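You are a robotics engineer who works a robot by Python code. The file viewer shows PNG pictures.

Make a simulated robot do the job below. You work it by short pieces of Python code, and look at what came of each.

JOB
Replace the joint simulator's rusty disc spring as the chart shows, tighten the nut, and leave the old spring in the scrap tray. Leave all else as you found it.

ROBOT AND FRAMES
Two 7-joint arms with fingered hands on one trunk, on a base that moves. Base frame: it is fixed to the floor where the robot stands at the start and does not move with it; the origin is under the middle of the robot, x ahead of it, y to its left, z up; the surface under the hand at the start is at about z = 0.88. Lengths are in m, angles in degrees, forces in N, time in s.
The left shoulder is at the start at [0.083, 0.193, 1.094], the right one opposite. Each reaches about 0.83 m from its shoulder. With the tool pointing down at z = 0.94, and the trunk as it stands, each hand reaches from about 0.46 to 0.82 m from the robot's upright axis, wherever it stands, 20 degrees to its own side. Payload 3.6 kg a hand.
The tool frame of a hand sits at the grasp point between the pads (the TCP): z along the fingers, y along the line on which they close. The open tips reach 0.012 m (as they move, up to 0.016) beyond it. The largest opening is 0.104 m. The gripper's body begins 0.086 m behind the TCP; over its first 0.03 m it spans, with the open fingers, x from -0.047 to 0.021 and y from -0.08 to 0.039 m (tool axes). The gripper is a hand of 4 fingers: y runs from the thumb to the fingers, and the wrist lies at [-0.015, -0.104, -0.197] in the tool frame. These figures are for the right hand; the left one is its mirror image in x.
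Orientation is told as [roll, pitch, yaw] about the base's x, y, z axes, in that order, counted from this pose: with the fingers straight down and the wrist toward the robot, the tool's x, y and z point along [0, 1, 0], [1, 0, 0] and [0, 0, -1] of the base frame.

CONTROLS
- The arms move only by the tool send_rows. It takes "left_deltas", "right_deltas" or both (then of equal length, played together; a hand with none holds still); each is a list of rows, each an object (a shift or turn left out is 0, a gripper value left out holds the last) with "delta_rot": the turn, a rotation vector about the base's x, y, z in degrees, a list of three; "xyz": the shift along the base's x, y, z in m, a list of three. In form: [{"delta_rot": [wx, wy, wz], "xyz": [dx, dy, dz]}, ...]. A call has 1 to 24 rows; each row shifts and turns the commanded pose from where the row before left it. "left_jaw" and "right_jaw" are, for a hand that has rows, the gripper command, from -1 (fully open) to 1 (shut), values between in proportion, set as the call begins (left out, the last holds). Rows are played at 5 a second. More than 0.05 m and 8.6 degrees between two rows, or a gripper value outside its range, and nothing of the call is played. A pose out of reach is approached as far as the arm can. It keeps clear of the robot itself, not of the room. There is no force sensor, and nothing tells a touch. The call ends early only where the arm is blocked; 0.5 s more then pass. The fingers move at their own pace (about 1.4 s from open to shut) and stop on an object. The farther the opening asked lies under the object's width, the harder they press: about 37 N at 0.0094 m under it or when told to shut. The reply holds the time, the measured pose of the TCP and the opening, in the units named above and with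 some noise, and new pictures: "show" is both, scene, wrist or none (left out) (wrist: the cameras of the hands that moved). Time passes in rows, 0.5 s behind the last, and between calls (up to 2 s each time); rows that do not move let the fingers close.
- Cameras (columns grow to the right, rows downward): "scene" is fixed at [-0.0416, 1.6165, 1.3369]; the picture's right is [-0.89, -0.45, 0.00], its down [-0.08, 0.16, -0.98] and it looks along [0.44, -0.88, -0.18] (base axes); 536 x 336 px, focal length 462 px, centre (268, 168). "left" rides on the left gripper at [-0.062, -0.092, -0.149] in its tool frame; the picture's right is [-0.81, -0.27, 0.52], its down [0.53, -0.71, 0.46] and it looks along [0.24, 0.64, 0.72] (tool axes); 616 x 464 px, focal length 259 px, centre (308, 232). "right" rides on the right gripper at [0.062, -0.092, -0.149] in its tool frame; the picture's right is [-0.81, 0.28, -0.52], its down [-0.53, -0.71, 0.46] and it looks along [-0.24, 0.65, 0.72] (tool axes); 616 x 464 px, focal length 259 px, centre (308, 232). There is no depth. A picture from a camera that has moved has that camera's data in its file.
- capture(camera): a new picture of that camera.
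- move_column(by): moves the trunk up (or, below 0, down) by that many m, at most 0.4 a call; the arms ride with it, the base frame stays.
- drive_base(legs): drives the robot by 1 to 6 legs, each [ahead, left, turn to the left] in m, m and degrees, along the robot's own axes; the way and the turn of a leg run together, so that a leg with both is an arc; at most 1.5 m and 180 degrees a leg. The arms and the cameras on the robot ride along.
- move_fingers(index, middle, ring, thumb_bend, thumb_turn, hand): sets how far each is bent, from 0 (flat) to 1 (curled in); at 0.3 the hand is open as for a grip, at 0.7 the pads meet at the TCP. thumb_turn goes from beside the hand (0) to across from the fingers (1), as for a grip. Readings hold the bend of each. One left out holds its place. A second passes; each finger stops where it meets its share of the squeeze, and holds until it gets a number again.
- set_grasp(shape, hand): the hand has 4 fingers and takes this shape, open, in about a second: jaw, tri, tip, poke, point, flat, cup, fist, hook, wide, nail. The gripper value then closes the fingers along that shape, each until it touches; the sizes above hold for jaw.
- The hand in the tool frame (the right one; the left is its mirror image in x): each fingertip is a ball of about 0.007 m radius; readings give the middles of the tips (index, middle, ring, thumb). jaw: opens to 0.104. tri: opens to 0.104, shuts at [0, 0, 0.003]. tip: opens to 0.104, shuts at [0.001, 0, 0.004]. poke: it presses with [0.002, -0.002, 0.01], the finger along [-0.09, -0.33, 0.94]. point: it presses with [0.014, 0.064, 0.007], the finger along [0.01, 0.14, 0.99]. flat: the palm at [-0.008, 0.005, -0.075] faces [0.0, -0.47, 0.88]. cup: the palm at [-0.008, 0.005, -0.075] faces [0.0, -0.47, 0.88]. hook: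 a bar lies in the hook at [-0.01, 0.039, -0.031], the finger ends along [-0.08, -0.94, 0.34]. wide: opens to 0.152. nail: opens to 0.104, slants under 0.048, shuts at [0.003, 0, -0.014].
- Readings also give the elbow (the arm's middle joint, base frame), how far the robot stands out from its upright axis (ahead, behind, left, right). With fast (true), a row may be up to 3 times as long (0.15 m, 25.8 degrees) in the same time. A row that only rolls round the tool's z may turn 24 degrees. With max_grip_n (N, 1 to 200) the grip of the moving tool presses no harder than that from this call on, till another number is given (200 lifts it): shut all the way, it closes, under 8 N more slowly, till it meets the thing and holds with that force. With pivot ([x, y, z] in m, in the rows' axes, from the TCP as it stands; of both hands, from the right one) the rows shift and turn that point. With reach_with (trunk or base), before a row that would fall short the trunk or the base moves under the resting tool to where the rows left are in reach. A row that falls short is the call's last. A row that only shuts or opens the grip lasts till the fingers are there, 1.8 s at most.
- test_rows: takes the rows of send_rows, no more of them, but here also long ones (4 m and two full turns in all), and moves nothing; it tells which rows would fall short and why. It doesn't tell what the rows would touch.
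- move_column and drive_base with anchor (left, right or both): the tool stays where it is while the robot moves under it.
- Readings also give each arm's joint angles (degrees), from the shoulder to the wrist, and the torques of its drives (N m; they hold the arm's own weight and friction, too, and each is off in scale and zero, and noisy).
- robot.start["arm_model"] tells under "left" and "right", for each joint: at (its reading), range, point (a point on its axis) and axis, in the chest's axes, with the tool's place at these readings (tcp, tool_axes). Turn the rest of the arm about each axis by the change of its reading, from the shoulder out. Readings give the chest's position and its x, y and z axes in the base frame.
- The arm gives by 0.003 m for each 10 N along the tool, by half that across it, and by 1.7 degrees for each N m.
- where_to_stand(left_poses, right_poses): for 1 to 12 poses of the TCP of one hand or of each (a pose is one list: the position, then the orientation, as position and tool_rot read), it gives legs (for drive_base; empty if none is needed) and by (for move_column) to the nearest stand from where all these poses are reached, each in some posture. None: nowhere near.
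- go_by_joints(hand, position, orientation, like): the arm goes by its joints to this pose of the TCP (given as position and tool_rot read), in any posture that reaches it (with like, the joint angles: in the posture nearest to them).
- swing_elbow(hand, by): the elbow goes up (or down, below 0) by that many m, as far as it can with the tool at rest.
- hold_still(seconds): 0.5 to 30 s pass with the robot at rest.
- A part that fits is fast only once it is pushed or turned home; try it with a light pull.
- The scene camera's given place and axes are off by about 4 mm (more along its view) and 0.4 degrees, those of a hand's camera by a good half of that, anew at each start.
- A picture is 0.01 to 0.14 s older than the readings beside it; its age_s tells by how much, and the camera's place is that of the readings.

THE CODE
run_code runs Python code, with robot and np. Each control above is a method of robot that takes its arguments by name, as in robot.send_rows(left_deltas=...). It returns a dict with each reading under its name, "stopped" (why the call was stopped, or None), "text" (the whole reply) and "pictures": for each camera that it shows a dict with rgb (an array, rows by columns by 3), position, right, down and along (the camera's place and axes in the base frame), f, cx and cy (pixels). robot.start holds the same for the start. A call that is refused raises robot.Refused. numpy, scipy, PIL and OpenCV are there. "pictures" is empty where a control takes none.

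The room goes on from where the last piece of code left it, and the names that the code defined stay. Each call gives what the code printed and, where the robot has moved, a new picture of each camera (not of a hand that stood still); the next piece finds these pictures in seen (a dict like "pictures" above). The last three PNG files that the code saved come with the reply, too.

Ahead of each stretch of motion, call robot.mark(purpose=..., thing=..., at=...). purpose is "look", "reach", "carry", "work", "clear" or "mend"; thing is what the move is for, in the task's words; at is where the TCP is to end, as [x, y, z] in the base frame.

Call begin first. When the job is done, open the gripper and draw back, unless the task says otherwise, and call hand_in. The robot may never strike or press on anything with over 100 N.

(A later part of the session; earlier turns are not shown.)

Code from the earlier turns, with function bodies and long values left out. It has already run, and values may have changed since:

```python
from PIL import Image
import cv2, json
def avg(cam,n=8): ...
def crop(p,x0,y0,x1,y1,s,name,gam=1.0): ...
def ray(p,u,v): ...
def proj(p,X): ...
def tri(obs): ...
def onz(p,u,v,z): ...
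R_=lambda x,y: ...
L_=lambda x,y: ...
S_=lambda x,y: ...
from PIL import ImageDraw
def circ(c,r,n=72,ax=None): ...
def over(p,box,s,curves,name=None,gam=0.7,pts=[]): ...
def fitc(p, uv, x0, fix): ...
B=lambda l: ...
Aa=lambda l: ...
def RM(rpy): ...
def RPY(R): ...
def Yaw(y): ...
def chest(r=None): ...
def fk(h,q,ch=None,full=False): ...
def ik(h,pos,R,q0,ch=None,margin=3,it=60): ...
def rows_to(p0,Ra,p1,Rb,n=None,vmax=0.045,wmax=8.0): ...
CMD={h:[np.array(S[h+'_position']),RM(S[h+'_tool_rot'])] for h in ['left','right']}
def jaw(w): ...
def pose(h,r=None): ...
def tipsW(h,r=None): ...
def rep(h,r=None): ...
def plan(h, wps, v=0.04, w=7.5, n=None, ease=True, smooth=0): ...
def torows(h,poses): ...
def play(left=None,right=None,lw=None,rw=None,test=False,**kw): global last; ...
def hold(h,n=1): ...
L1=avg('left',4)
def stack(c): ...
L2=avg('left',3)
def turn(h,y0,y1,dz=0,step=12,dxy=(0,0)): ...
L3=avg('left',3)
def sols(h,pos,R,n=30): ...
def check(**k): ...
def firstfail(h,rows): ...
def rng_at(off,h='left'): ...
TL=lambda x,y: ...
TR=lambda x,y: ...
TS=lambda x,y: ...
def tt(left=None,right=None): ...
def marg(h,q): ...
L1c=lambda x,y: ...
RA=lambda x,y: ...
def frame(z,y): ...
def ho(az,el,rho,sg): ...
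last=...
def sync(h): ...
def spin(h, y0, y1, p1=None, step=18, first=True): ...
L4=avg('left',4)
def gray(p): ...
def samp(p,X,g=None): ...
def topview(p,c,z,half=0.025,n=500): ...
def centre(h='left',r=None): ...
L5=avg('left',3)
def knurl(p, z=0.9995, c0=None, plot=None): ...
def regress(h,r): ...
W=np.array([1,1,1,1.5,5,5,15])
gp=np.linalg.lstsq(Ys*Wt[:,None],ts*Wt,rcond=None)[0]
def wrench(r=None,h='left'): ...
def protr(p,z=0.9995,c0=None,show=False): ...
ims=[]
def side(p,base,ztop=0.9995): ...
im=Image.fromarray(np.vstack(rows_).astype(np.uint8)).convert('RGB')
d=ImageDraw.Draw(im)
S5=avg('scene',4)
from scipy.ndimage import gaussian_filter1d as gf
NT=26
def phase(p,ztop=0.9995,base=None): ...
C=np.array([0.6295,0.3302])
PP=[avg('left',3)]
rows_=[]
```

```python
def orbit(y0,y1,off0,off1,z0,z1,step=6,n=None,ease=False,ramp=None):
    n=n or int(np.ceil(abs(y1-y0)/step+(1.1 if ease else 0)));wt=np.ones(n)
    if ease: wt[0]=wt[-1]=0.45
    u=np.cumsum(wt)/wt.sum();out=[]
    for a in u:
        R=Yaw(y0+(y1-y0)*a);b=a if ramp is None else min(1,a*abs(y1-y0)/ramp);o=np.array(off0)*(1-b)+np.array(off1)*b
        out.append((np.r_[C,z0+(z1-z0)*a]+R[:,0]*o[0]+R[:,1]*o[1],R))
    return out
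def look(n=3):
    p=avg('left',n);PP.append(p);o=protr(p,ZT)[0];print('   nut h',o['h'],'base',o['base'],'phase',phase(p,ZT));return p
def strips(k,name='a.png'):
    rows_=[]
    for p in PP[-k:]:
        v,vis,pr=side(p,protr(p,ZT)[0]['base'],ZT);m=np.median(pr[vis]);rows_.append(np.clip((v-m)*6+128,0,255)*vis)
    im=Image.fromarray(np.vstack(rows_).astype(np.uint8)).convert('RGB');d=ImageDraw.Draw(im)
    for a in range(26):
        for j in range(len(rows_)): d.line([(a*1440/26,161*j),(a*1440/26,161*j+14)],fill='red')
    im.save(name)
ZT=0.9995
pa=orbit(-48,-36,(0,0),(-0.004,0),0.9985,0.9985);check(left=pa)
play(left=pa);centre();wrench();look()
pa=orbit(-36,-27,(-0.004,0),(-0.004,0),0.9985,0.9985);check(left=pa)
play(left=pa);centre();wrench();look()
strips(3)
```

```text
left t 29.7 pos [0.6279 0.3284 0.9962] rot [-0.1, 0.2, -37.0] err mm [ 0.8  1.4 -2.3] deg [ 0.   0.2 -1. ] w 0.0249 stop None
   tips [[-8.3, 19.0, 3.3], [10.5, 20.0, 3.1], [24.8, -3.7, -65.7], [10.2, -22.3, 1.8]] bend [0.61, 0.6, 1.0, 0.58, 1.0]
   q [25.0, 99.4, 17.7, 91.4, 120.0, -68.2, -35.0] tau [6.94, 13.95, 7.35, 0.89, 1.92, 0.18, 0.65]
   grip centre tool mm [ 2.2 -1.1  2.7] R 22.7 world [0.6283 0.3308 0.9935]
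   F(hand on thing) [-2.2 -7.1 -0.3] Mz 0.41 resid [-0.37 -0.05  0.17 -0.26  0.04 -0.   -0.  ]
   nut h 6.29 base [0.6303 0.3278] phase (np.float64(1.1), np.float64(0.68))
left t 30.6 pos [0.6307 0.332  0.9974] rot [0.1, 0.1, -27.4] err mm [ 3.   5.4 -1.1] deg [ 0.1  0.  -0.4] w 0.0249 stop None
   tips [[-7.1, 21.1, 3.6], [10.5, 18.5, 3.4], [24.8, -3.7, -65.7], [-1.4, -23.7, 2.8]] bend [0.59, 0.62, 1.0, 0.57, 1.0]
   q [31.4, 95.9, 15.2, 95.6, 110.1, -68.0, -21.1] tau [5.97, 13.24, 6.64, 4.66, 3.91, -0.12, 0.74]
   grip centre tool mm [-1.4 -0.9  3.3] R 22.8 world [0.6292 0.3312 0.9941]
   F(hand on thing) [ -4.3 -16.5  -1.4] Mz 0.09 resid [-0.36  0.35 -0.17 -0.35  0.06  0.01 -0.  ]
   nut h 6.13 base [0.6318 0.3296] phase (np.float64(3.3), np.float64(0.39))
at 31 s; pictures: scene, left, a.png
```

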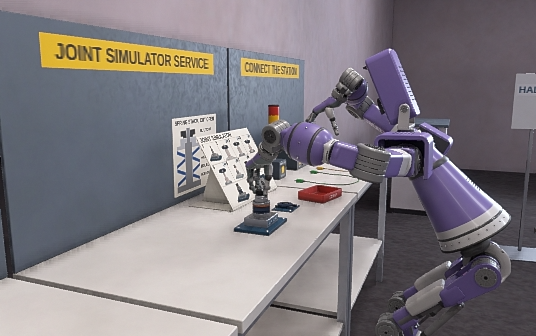

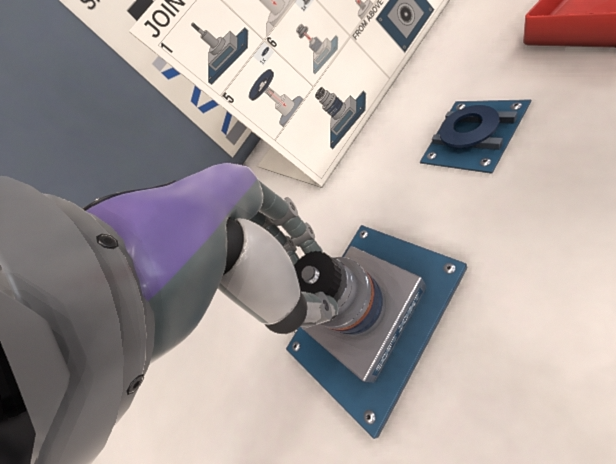

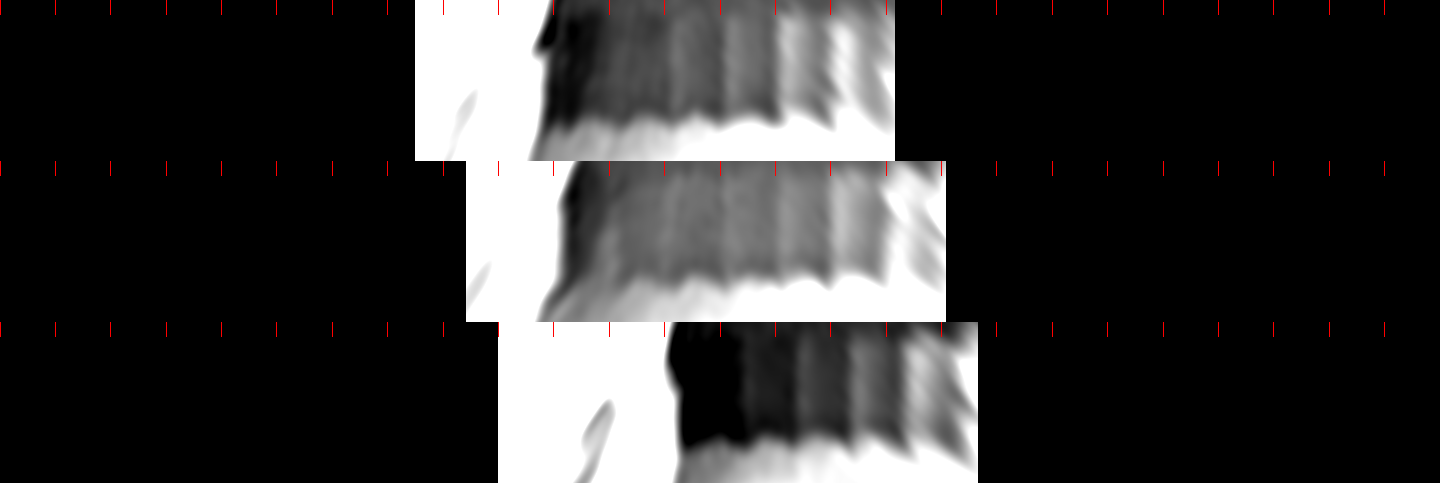

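```python
C=np.array([0.6292,0.3306])
pa=orbit(-27,33,(-0.003,0),(0,0),0.9985,0.9988,step=7.5,ramp=7);check(left=pa)
play(left=pa);centre();wrench();look();
```

```text
left t 32.6 pos [0.6277 0.3331 0.9971] rot [0.4, 0.0, 32.9] err mm [-1.5  2.5 -1.7] deg [ 0.3  0.2 -0.1] w 0.0256 stop None
   tips [[-9.1, 21.4, 3.4], [8.8, 18.5, 1.8], [24.8, -3.7, -65.7], [-1.5, -22.9, 3.2]] bend [0.59, 0.62, 1.0, 0.57, 1.0]
   q [30.5, 102.8, 13.8, 114.3, 73.6, -76.6, 62.4] tau [7.56, 11.94, 8.44, 1.01, 0.77, 3.34, 0.58]
   grip centre tool mm [-3.5 -0.4  2.8] R 22.6 world [0.6292 0.33   0.9943]
   F(hand on thing) [  9.8 -10.3  -1.8] Mz -0.08 resid [ 0.12  0.04 -0.15 -0.01  0.    0.    0.  ]
   nut h 5.97 base [0.6316 0.3331] phase (np.float64(9.9), np.float64(0.12))
at 33 s; pictures: scene, left
```

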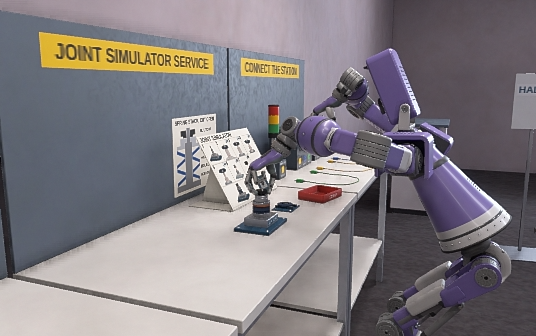

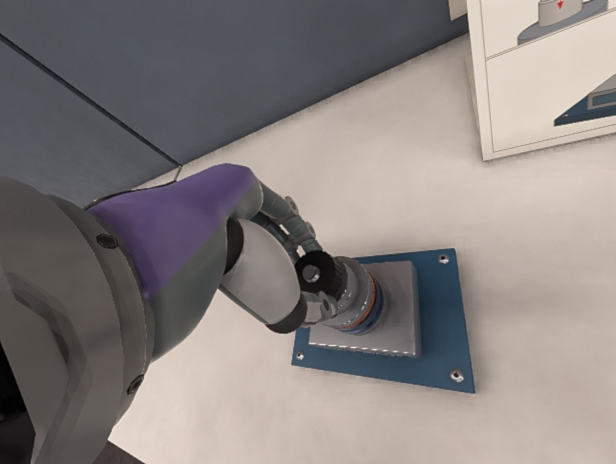

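```python
pa=orbit(33,120,(0,0),(0.002,0),0.9988,0.9992,step=8.4,ramp=20);check(left=pa)
play(left=pa);centre();wrench();p=look();
over(p,(250,215,390,345),9,[],'a.png',0.6)
```

```text
left t 35.3 pos [0.624  0.3277 0.9981] rot [0.1, 0.0, 120.1] err mm [-3.5 -1.9 -1.1] deg [-0.1  0.1  0.1] w 0.0258 stop None
   tips [[-7.1, 22.7, 3.8], [10.0, 17.8, 2.6], [24.8, -3.7, -65.7], [-6.6, -22.1, 3.3]] bend [0.58, 0.63, 1.0, 0.57, 0.98]
   q [-2.7, 136.3, 24.5, 89.6, 104.0, -101.0, 139.5] tau [12.91, 8.47, 5.63, -5.31, -1.79, 1.09, 0.33]
   grip centre tool mm [-4.3  0.3  3.2] R 22.6 world [0.6275 0.3301 0.9949]
   F(hand on thing) [ 8.3  3.1 -0.5] Mz -0.04 resid [-0.36  0.14  0.09 -0.36  0.02 -0.01 -0.  ]
   nut h 4.18 base [0.6252 0.3352] phase (np.float64(11.0), np.float64(0.4))
at 35 s; pictures: scene, left, a.png
```

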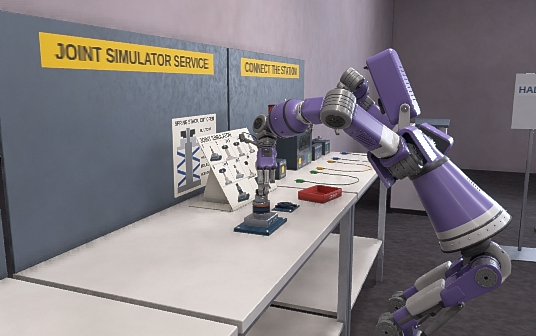

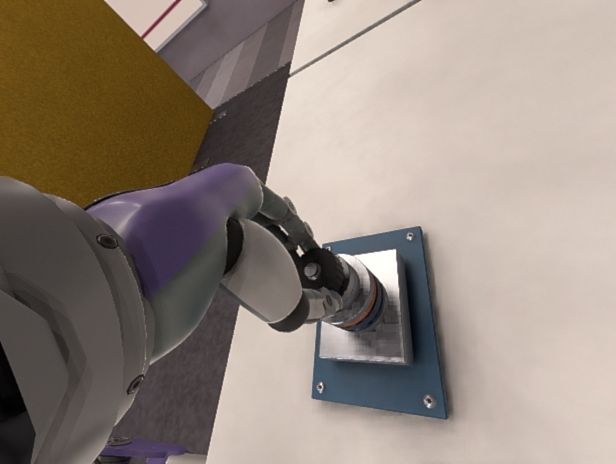

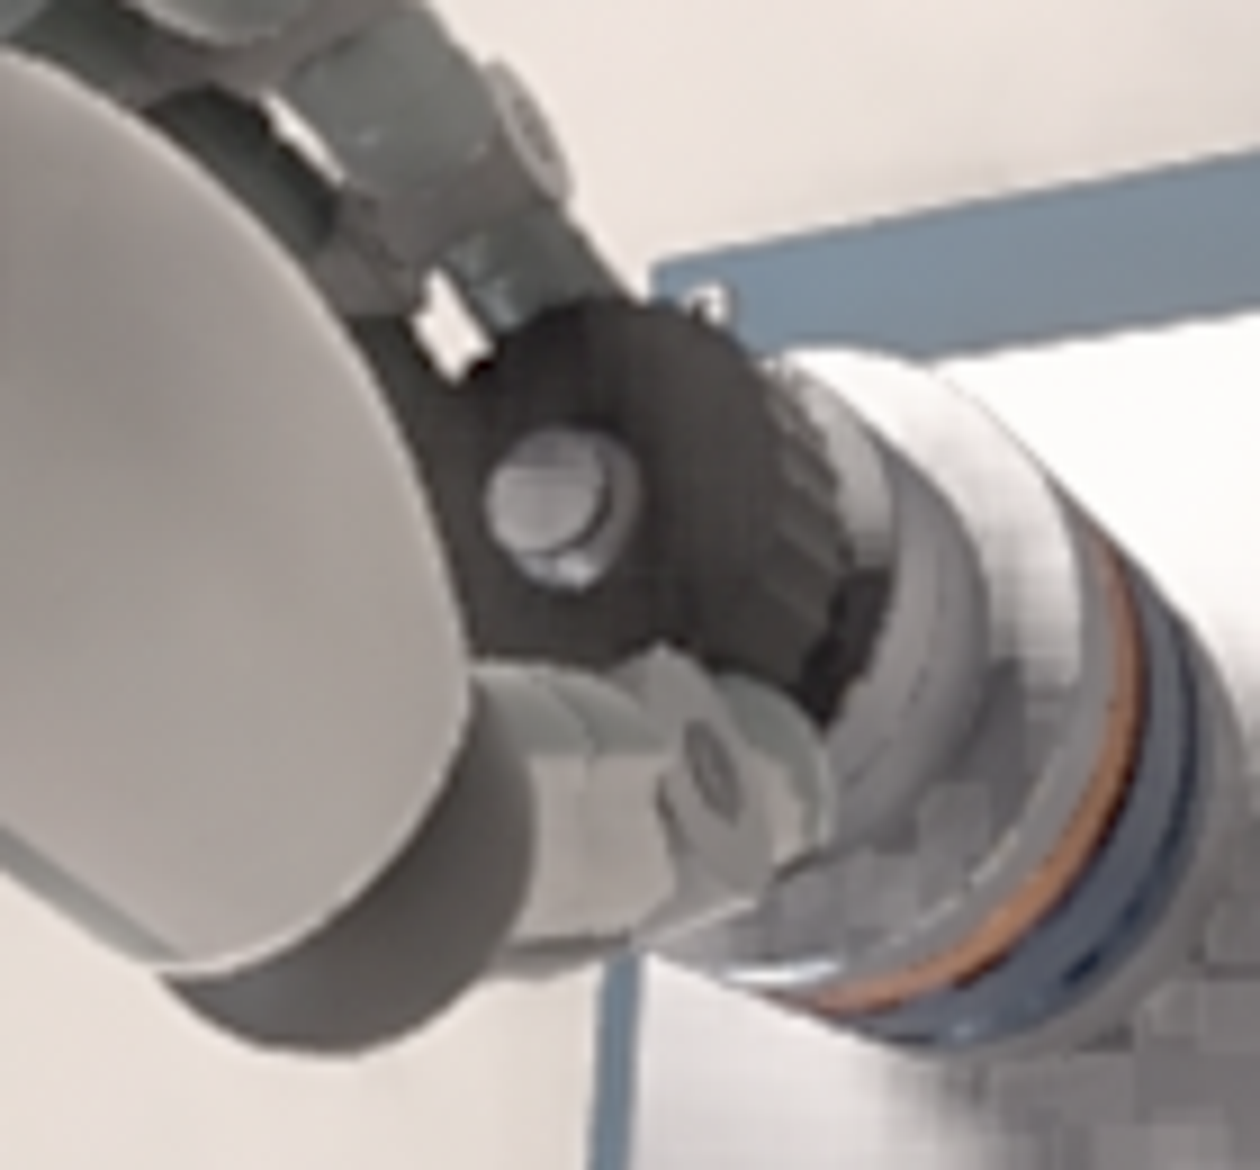

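```python
C=np.array([0.6287,0.3303])
def back(y0,y1,z,w=0.05,step=19):
    pa=hold('left')+spin('left',y0,y1,np.r_[C,z],step=step);check(left=pa)
    return play(left=pa,lw=w)
def stroke(y0,y1,dz,grip=12,step=12.5,w=0.018):
    p0=CMD['left'][0];sg=np.sign(y1-y0);n=int(np.ceil((abs(y1-y0)-12)/step));pm=p0+[0,0,dz/2]
    pa=hold('left',3)+[(pm,Yaw(y0+6*sg))]+[(pm,Yaw(y0+6*sg+(y1-y0-12*sg)*(i+1)/n)) for i in range(n)]+[(p0+[0,0,dz],Yaw(y1))]
    check(left=pa);r=play(left=pa,lw=w,max_grip_n=grip);centre();wrench();return r
robot.mark(purpose='work',thing='nut',at=[C[0],C[1],1.0])
back(120,-120,1.0);ZT=1.0007;p1=look()
stroke(-120,120,0.0012);p=look()
Image.fromarray(np.hstack([np.array(over(q,(250,215,390,345),5,[],None,0.6)) for q in (p1,p)])).save('a.png')
```

```text
left t 39.6 pos [0.6301 0.3285 0.9984] rot [-0.2, -0.3, -120.2] err mm [ 1.4 -1.8 -1.6] deg [-0.2  0.3 -0.2] w 0.0504 stop None
   tips [[-8.7, 32.3, 4.6], [9.7, 32.4, 3.9], [25.4, -6.6, -55.7], [0.5, -32.8, 3.2]] bend [0.5, 0.51, 0.95, 0.5, 1.0]
   q [-23.9, 129.5, 39.1, 46.3, 149.2, -113.3, -128.7] tau [14.44, 7.3, 3.68, -2.17, 0.32, -0.42, 0.07]
   nut h 5.34 base [0.6258 0.3293] phase (np.float64(8.7), np.float64(0.71))
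left t 45.4 pos [0.6267 0.3297 0.9995] rot [0.0, 0.2, 119.9] err mm [-2.  -0.6 -1.7] deg [-0.2 -0.1 -0.1] w 0.0288 stop None
   tips [[-9.3, 22.4, 4.0], [9.1, 19.9, 5.0], [24.8, -3.7, -65.8], [-1.5, -24.1, 3.4]] bend [0.58, 0.6, 1.0, 0.58, 1.0]
   q [-3.8, 134.6, 27.6, 89.1, 101.9, -103.3, 139.4] tau [12.6, 8.99, 6.56, -3.81, -0.71, 1.09, 0.27]
   grip centre tool mm [-3.  -0.5  4.1] R 23.7 world [0.6296 0.3308 0.9954]
   F(hand on thing) [ 6.9 -1.5 -1. ] Mz 0.1 resid [-0.33  0.26  0.09 -0.13  0.   -0.01 -0.  ]
   nut h -0.18 base [0.6218 0.3354] phase (np.float64(4.6), np.float64(0.65))
at 45 s; pictures: scene, a.png
```

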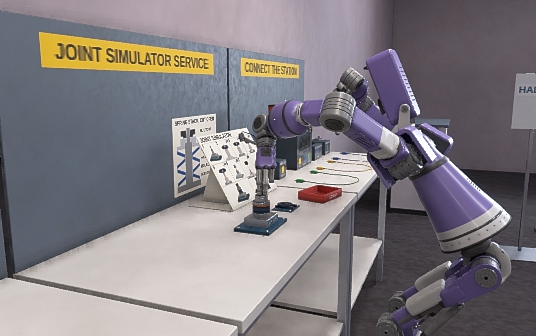

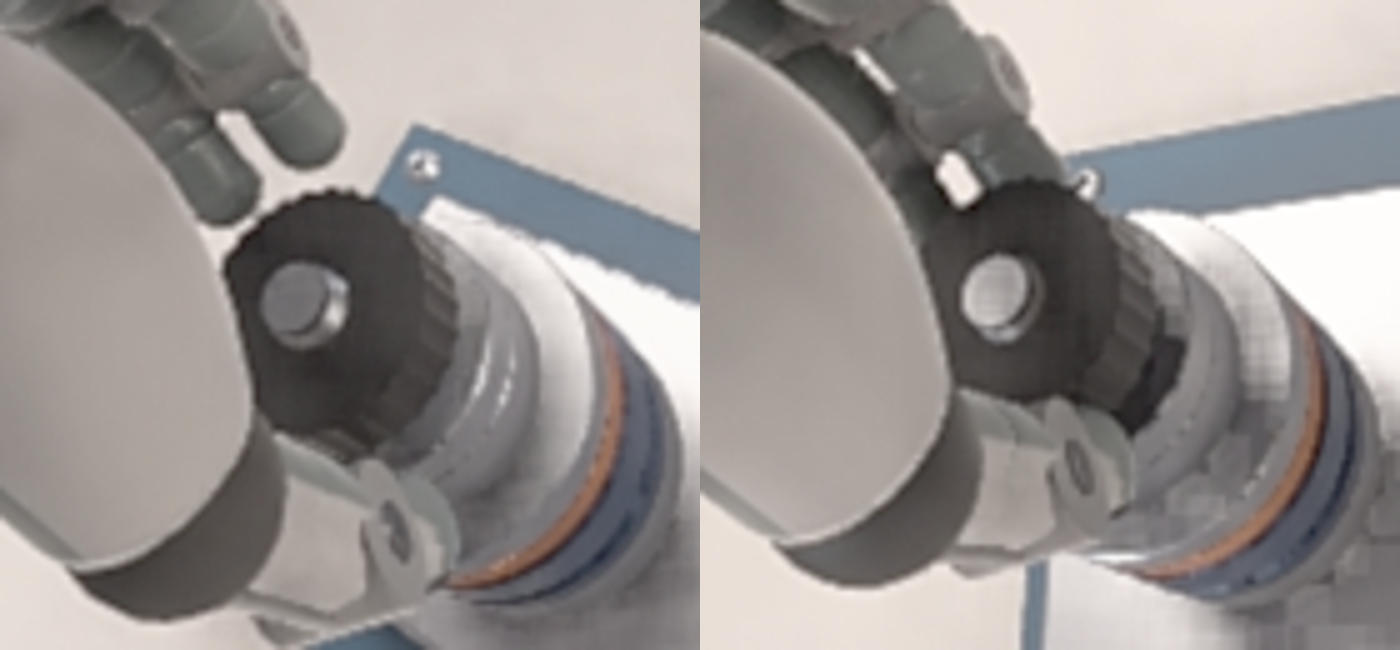

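```python
turned=420.
back(120,-125,1.0015);ZT=1.0015;p1=look()
stroke(-125,145,0.0025,step=14.4);turned+=270;p=avg('left',2)
back(145,-125,1.003);ZT=1.0028;p2=look()
Image.fromarray(np.hstack([np.array(over(q,(270,235,370,335),5,[],None,0.6)) for q in (p1,p,p2)])).save('a.png')
```

```text
left t 49.8 pos [0.6297 0.329  0.9993] rot [-0.1, -0.3, -125.2] err mm [ 1.  -1.3 -2.2] deg [-0.2  0.3 -0.2] w 0.0498 stop None
   tips [[-8.5, 31.6, 4.0], [9.0, 32.0, 4.0], [25.8, -7.1, -54.7], [-0.1, -33.1, 3.4]] bend [0.51, 0.5, 0.95, 0.51, 1.0]
   q [-25.2, 130.4, 41.0, 45.1, 146.8, -115.7, -132.9] tau [14.28, 6.95, 3.7, -2.75, 0.27, -0.49, 0.09]
   nut h -1.06 base [0.6268 0.3243] phase (np.float64(9.8), np.float64(0.39))
left t 55.4 pos [0.6267 0.3285 1.0007] rot [0.0, -0.2, 144.6] err mm [-2.  -1.8 -3.3] deg [ 0.1  0.2 -0.4] w 0.0294 stop None
   tips [[-9.5, 22.4, 4.1], [9.1, 20.0, 4.0], [25.1, -3.5, -65.2], [-0.9, -23.9, 2.6]] bend [0.58, 0.6, 1.0, 0.57, 1.0]
   q [-10.7, 139.5, 26.7, 74.9, 114.9, -109.2, 153.5] tau [15.29, 8.08, 5.34, -4.57, -0.98, 0.33, 0.19]
   grip centre tool mm [-3.  -0.3  3.6] R 23.7 world [0.6287 0.3307 0.9971]
   F(hand on thing) [5.2 1.1 2.3] Mz 0.0 resid [-0.27  0.3   0.08  0.01 -0.01 -0.01  0.  ]
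left t 60.3 pos [0.6301 0.3294 1.0015] rot [0.0, 0.0, -125.4] err mm [ 1.4 -0.9 -1.5] deg [ 0.   0.  -0.4] w 0.05 stop None
   tips [[-8.9, 32.4, 4.4], [8.8, 31.6, 3.6], [25.1, -6.9, -55.3], [-0.4, -32.8, 3.2]] bend [0.5, 0.51, 0.95, 0.5, 1.0]
   q [-23.9, 131.3, 37.1, 45.2, 149.1, -114.9, -134.3] tau [13.92, 6.48, 4.15, -3.01, 0.33, -0.66, 0.01]
   nut h -1.32 base [0.6266 0.3266] phase (np.float64(7.8), np.float64(0.76))
at 60 s; pictures: scene, left, a.png
```

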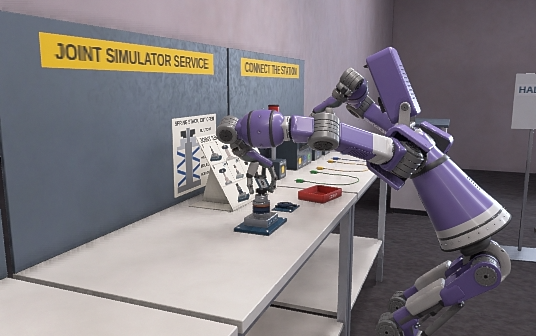

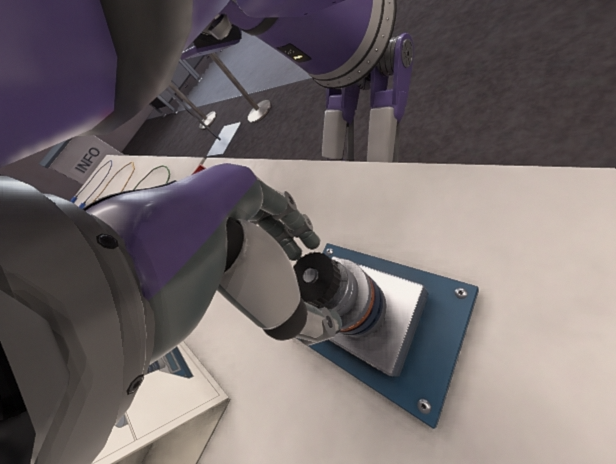

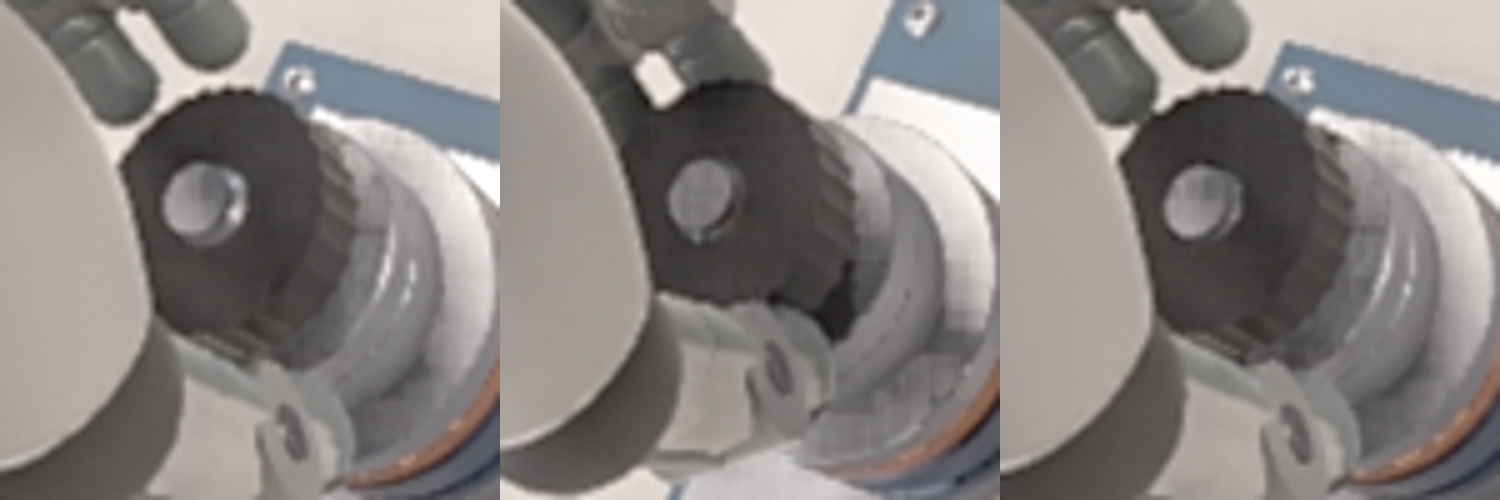

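```python
def wrenchv(r=None,h='left'):
    r=r or last;Y,J=regress(h,r);d=np.array(r[h+'_joint torques'])-Y@gp
    return np.linalg.lstsq(J[:,[0,1,2,5]]*W[:,None],d*W,rcond=None)[0]
PITCH=0.00175
def stroke(y0,y1,dz,grip=12,step=14.4,w=0.018,pull=0.0):
    p0=CMD['left'][0];sg=np.sign(y1-y0);n=int(np.ceil((abs(y1-y0)-12)/step));pm=p0+[0,0,dz/2]
    pa=hold('left',3)+[(pm,Yaw(y0+6*sg))]+[(pm,Yaw(y0+6*sg+(y1-y0-12*sg)*(i+1)/n)) for i in range(n)]+[(p0+[0,0,dz+pull],Yaw(y1))]
    check(left=pa);r=play(left=pa,lw=w,max_grip_n=grip);centre();wrench();return r
VIEW=[]
def unscrew(k):
    global turned
    for i in range(k):
        robot.mark(purpose='work',thing='nut',at=[C[0],C[1],CMD['left'][0][2]+0.0013])
        stroke(-125,145,0.0013,pull=0.002);turned+=270
        f=wrenchv();ez=pose('left')[0][2]-CMD['left'][0][2];VIEW.append(avg('left',2))
        print('== turned',turned,'Fz',round(f[2],1),'ez',round(ez*1000,1))
        if f[2]<1.5 or abs(last['left_fingertips'][3][0])>0.008 or not 0.025<last['left_width']<0.033: print('stop');return
        back(145,-125,0.9995+turned/360*PITCH,step=20)
unscrew(2);p=avg('left',3)
Image.fromarray(np.hstack([np.array(over(q,(270,235,370,335),5,[],None,0.6)) for q in VIEW[-2:]+[p]])).save('a.png')
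```

```text
left t 65.9 pos [0.628  0.3305 1.0011] rot [-0.3, 0.2, 144.9] err mm [-0.7  0.2 -5.2] deg [ 0.1 -0.3 -0.1] w 0.0291 stop None
   tips [[-9.3, 21.6, 4.1], [8.7, 21.3, 3.7], [25.0, -4.2, -66.3], [-2.0, -24.2, 3.1]] bend [0.58, 0.59, 1.0, 0.57, 1.0]
   q [-9.2, 140.7, 24.2, 74.8, 116.5, -107.8, 153.0] tau [15.45, 8.65, 5.42, -4.75, -0.64, 0.07, 0.12]
   grip centre tool mm [-0.7 -0.5  3.6] R 23.7 world [0.6288 0.3308 0.9975]
   F(hand on thing) [ 5.  -0.4  3.6] Mz 0.07 resid [-0.32  0.35 -0.07 -0.15  0.   -0.01 -0.  ]
== turned 960.0 Fz 3.6 ez -5.2
left t 70.3 pos [0.6299 0.3287 1.0037] rot [0.0, -0.3, -125.6] err mm [ 1.2 -1.6 -0.5] deg [-0.2  0.2 -0.6] w 0.0505 stop None
   tips [[-7.6, 31.2, 4.2], [8.4, 31.7, 4.1], [25.0, -7.2, -56.4], [-0.7, -33.0, 3.6]] bend [0.51, 0.51, 0.95, 0.5, 1.0]
   q [-22.8, 132.5, 34.3, 44.2, 151.3, -115.6, -135.4] tau [14.23, 7.29, 3.53, -2.82, 0.24, -0.54, 0.13]
left t 76.1 pos [0.6293 0.3309 1.0042] rot [-0.4, 0.2, 144.6] err mm [ 0.6  0.6 -3.3] deg [ 0.2 -0.4 -0.4] w 0.0303 stop None
   tips [[-7.6, 22.3, 3.6], [10.5, 20.4, 4.1], [25.2, -3.3, -64.8], [-0.2, -24.6, 3.5]] bend [0.58, 0.59, 1.0, 0.58, 1.0]
   q [-11.0, 138.5, 28.5, 74.8, 113.6, -110.0, 153.9] tau [16.34, 7.61, 4.94, -4.32, -0.78, -0.36, 0.14]
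   grip centre tool mm [-0.9 -0.7  3.7] R 23.9 world [0.6304 0.3312 1.0005]
   F(hand on thing) [3.  0.5 4.2] Mz 0.04 resid [ 0.45 -0.32 -0.36 -0.07  0.03  0.02 -0.  ]
== turned 1230.0 Fz 4.2 ez -3.3
left t 80.8 pos [0.6298 0.3292 1.0035] rot [-0.1, -0.2, -125.4] err mm [ 1.1 -1.1 -2. ] deg [-0.1  0.2 -0.4] w 0.0491 stop None
   tips [[-8.4, 32.3, 4.5], [7.2, 32.4, 4.3], [25.6, -6.9, -54.4], [0.5, -33.2, 2.9]] bend [0.51, 0.5, 0.95, 0.51, 1.0]
   q [-23.8, 131.8, 36.9, 44.3, 149.5, -115.8, -134.5] tau [14.62, 6.89, 3.66, -2.39, 0.27, -0.55, 0.09]
at 81 s; pictures: scene, a.png
```

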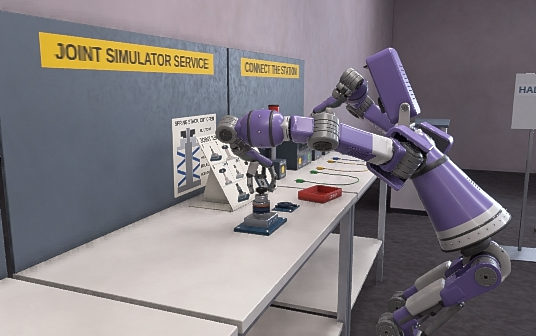

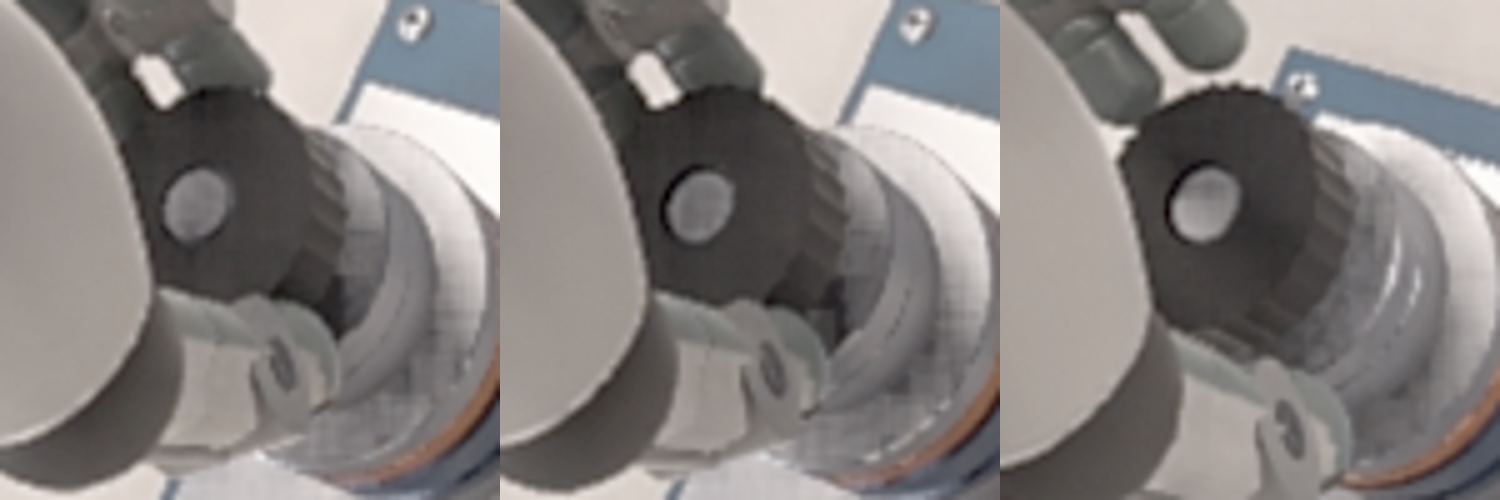

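```python
import io,contextlib
def quiet(f,*a,**k):
    b=io.StringIO()
    try:
        with contextlib.redirect_stdout(b): r=f(*a,**k)
    finally:
        print('\n'.join(l for l in b.getvalue().split('\n') if not l.startswith('   q ') and l))
    return r
quiet(unscrew,3);p=avg('left',3)
Image.fromarray(np.hstack([np.array(over(q,(270,235,370,335),5,[],None,0.6)) for q in VIEW[-2:]+[p]])).save('a.png')
```

```text
left t 86.5 pos [0.6284 0.3293 1.0064] rot [-0.2, 0.3, 144.7] err mm [-0.3 -1.  -2.4] deg [-0.  -0.4 -0.3] w 0.0287 stop None
   tips [[-8.1, 21.1, 3.8], [9.5, 20.5, 3.9], [24.9, -3.6, -66.0], [-0.5, -24.3, 3.3]] bend [0.58, 0.6, 1.0, 0.58, 1.0]
   grip centre tool mm [-0.  -0.9  3.7] R 23.4 world [0.6292 0.3288 1.0027]
   F(hand on thing) [5.4 1.1 1.4] Mz -0.01 resid [-0.25  0.53 -0.21 -0.01 -0.01 -0.01  0.  ]
== turned 1500.0 Fz 1.4 ez -2.4
stop
at 87 s; pictures: scene, left, a.png
```

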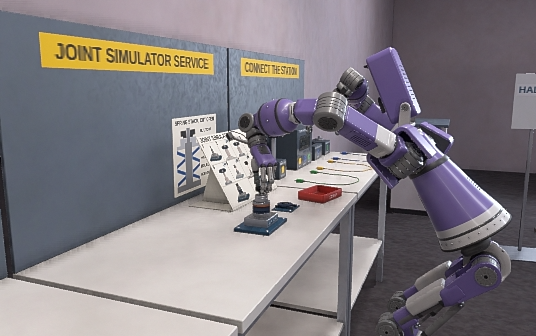

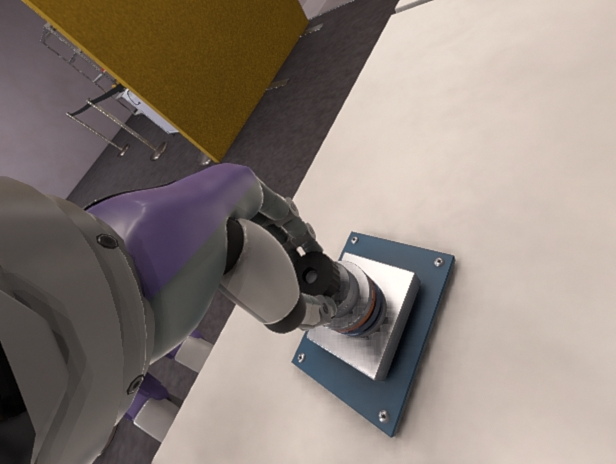

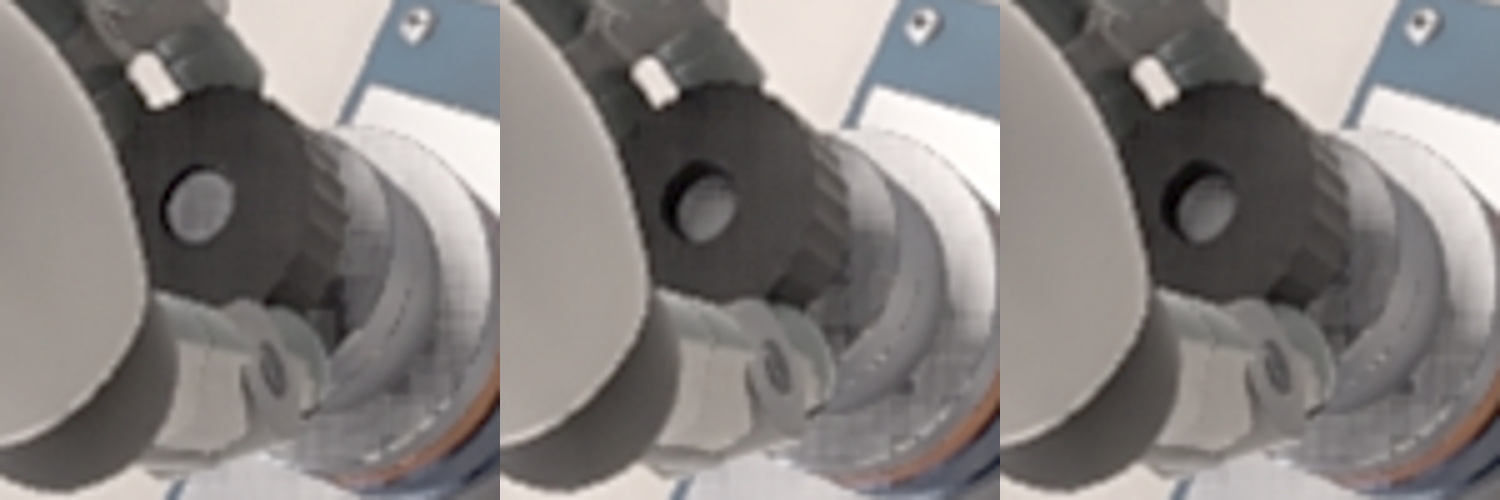

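```python
robot.mark(purpose='carry',thing='nut',at=[C[0],C[1],1.014])
p0=CMD['left'][0].copy()
play(left=[(p0+[0,0,0.002],Yaw(145)),(p0+[0,0,0.005],Yaw(145))]);centre();wrench()
p=avg('left',3);VIEW.append(p)
Image.fromarray(np.hstack([np.array(over(q,(270,235,370,335),7,[],None,0.6)) for q in VIEW[-2:]])).save('a.png')
```

```text
left t 87.4 pos [0.6297 0.3305 1.0116] rot [-0.3, 0.2, 144.7] err mm [ 1.   0.2 -2.2] deg [ 0.1 -0.3 -0.3] w 0.0286 stop None
   tips [[-9.5, 20.9, 4.3], [9.5, 20.5, 3.9], [24.9, -3.6, -66.0], [-0.5, -24.3, 3.3]] bend [0.59, 0.59, 1.0, 0.58, 1.0]
   q [-10.0, 139.9, 26.4, 73.9, 115.2, -109.6, 152.7] tau [14.51, 8.08, 4.64, -3.77, -0.26, -0.15, 0.01]
   grip centre tool mm [-0.5 -0.8  3.8] R 23.5 world [0.6306 0.3304 1.0078]
   F(hand on thing) [ 2.5 -1.2  1.1] Mz -0.01 resid [-0.11  0.37 -0.42 -0.19  0.02 -0.   -0.  ]
at 87 s; pictures: scene, left, a.png
```

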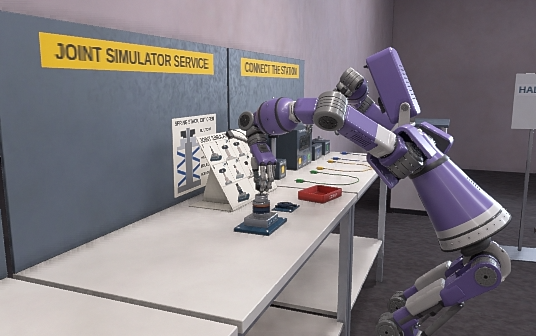

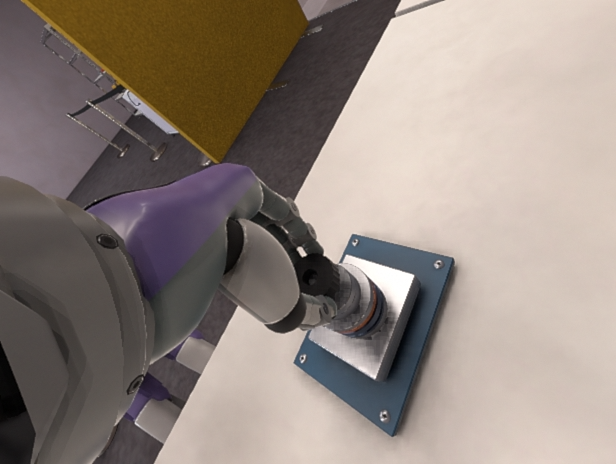

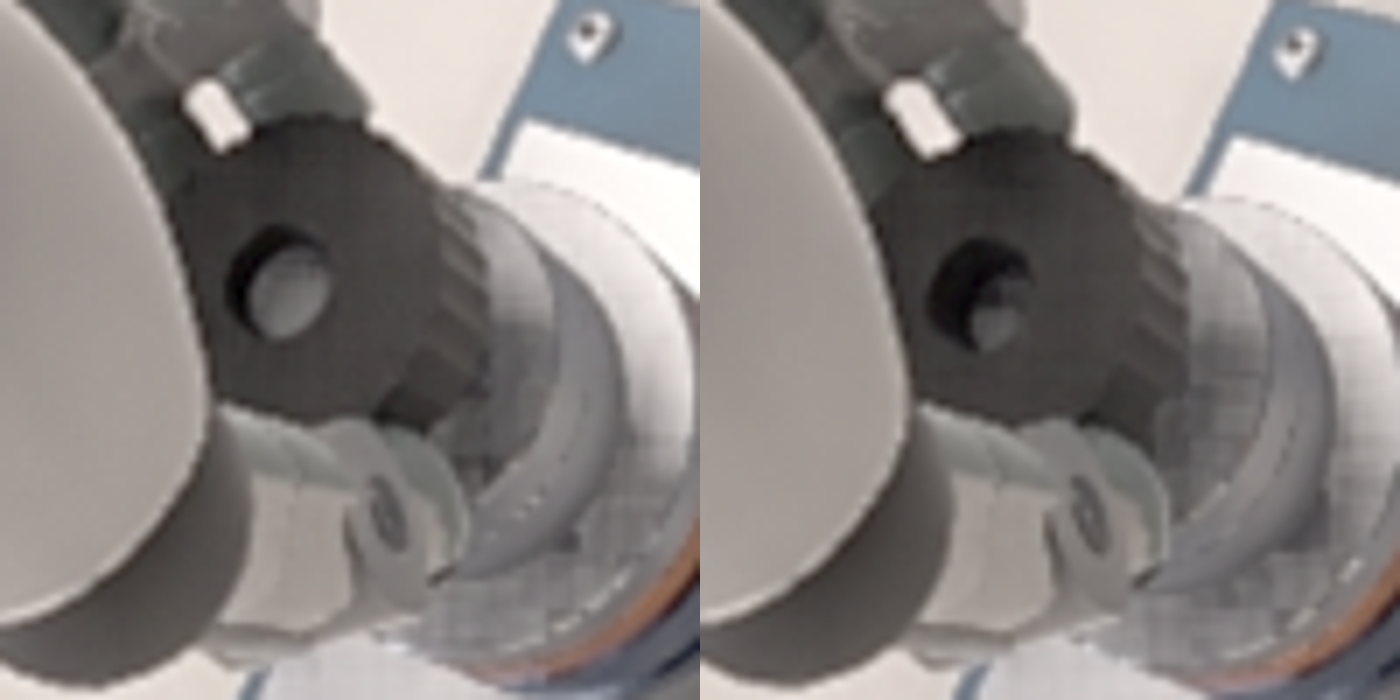

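```python
NUT=np.array([0.54,0.47]);COL=np.array([0.635,0.495]);YP=45
robot.mark(purpose='carry',thing='nut',at=[NUT[0],NUT[1],0.893])
p0=CMD['left'][0].copy()
pa=[(p0+[0,0,0.005],Yaw(145)),(p0+[0,0,0.012],Yaw(145)),(p0+[0,0,0.021],Yaw(145))]
sv=CMD['left'];CMD['left']=list(pa[-1])
pa+=plan('left',[([0.615,0.36,1.045],Yaw(125)),([0.56,0.45,1.01],Yaw(85)),([NUT[0],NUT[1],0.945],Yaw(YP+7)),([NUT[0],NUT[1],0.905],Yaw(YP))],v=0.03,w=7.8,smooth=1);CMD['left']=sv
print(len(pa));check(left=pa)
play(left=pa);centre();wrench()
play(left=plan('left',[([NUT[0],NUT[1],0.8935],Yaw(YP))],n=3),show='wrist');centre();wrench()
p=avg('left',3);over(p,(250,215,390,345),8,[],'a.png',0.6)
```

```text
18
left t 91.6 pos [0.5394 0.4677 0.9041] rot [0.1, -0.1, 44.5] err mm [-0.6 -2.3 -0.9] deg [ 0.1 -0.  -0.5] w 0.028 stop None
   tips [[-9.5, 20.9, 4.3], [9.5, 20.5, 3.9], [24.9, -3.6, -66.0], [1.0, -23.6, 2.8]] bend [0.59, 0.59, 1.0, 0.58, 1.0]
   q [69.5, 115.2, -53.3, 111.6, 69.0, -48.2, 64.5] tau [3.95, 13.05, 7.05, -1.47, -0.45, 0.27, 0.11]
   grip centre tool mm [-0.4 -0.5  3.7] R 23.2 world [0.5394 0.4671 0.9004]
   F(hand on thing) [-1.3 -0.5  2.6] Mz 0.04 resid [ 0.23 -0.02 -0.22  0.38 -0.09 -0.02  0.01]
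left t 92.4 pos [0.5417 0.4684 0.8965] rot [0.0, -0.4, 44.6] err mm [ 1.7 -1.6  3. ] deg [ 0.3 -0.3 -0.4] w 0.0284 stop None
   tips [[-8.9, 19.8, 4.5], [9.0, 20.6, 4.0], [24.9, -3.6, -66.0], [1.0, -23.6, 2.8]] bend [0.6, 0.6, 1.0, 0.58, 1.0]
   q [69.2, 114.4, -54.2, 111.3, 67.4, -47.3, 65.7] tau [1.7, 10.61, 4.61, -2.16, -0.5, 0.05, 0.02]
   grip centre tool mm [ 1.  -0.8  3.8] R 22.8 world [0.5405 0.4686 0.8927]
   F(hand on thing) [ 2.3  3.4 -6.8] Mz -0.0 resid [ 0.15 -0.16  0.04  0.08 -0.02 -0.02  0.  ]
at 92 s; pictures: scene, left, a.png
```

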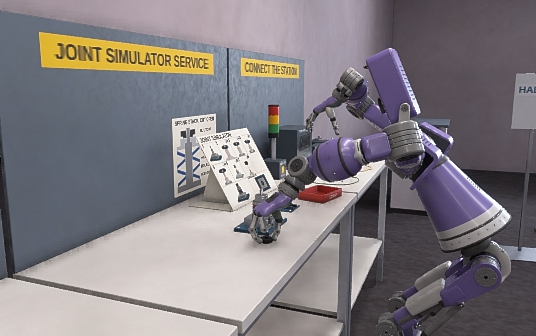

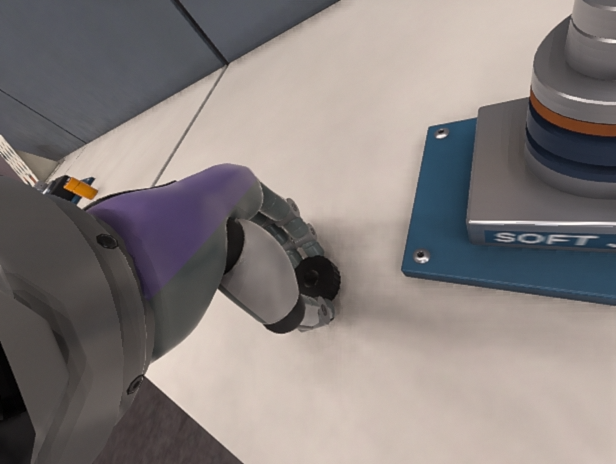

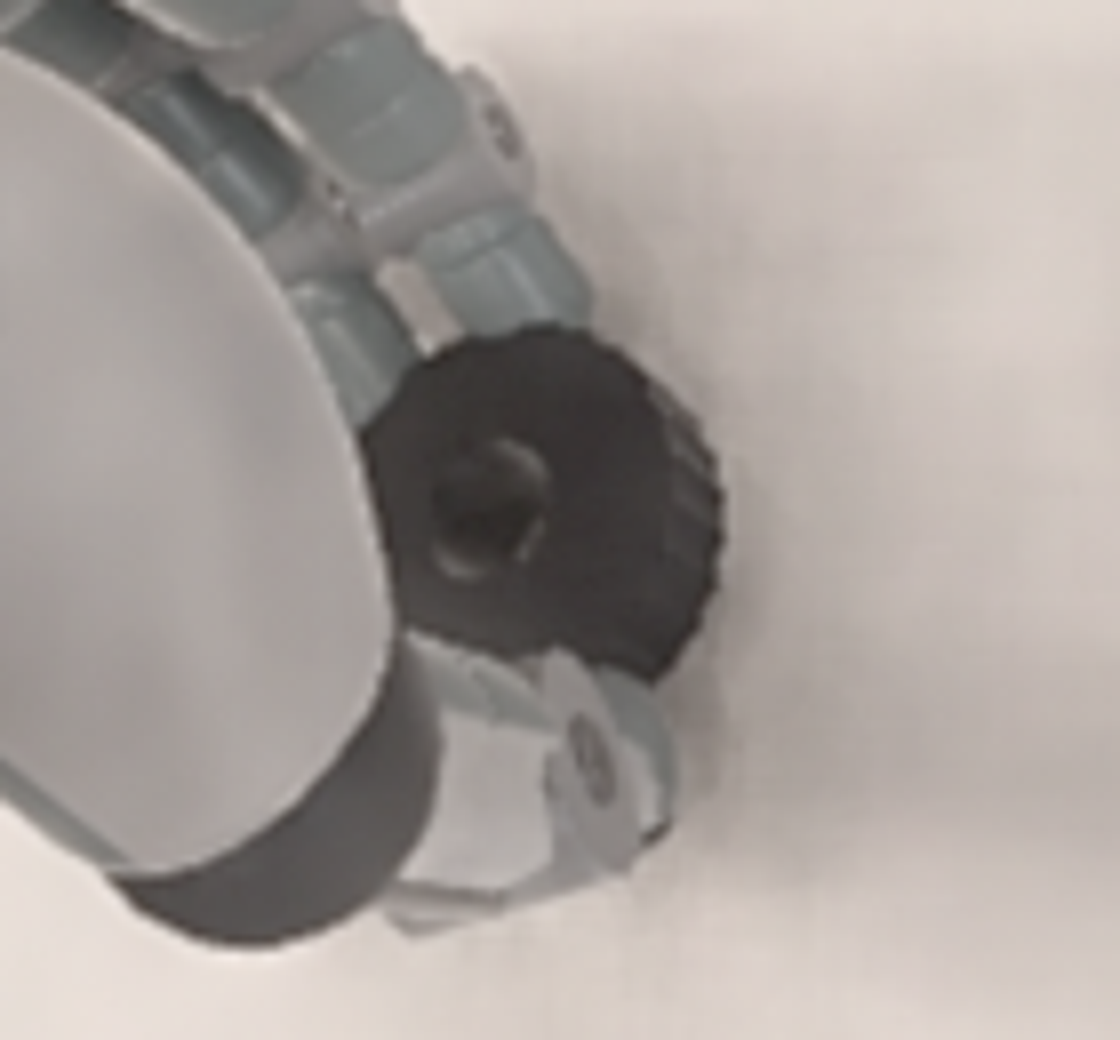

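```python
NUTP=dict(tcp=pose('left')[0],c=centre()[1]);LN=avg('left',6)
cs=[circ([C[0],C[1],z],r) for z,r in [(0.984,.0205),(0.963,.029),(0.956,.029),(0.951,.029),(0.945,.029),(0.937,.029),(0.928,.029),(0.924,.029),(0.9165,.029)]]
a=over(LN,(506,0,616,215),6,cs,None,0.6);b=over(LN,(506,0,616,215),6,[],None,0.6)
Image.fromarray(np.hstack([np.array(a),np.array(b)])).save('a.png')
```

```text
grip centre tool mm [ 1.  -0.8  3.8] R 22.8 world [0.5405 0.4686 0.8927]
at 92 s; pictures: a.png
```

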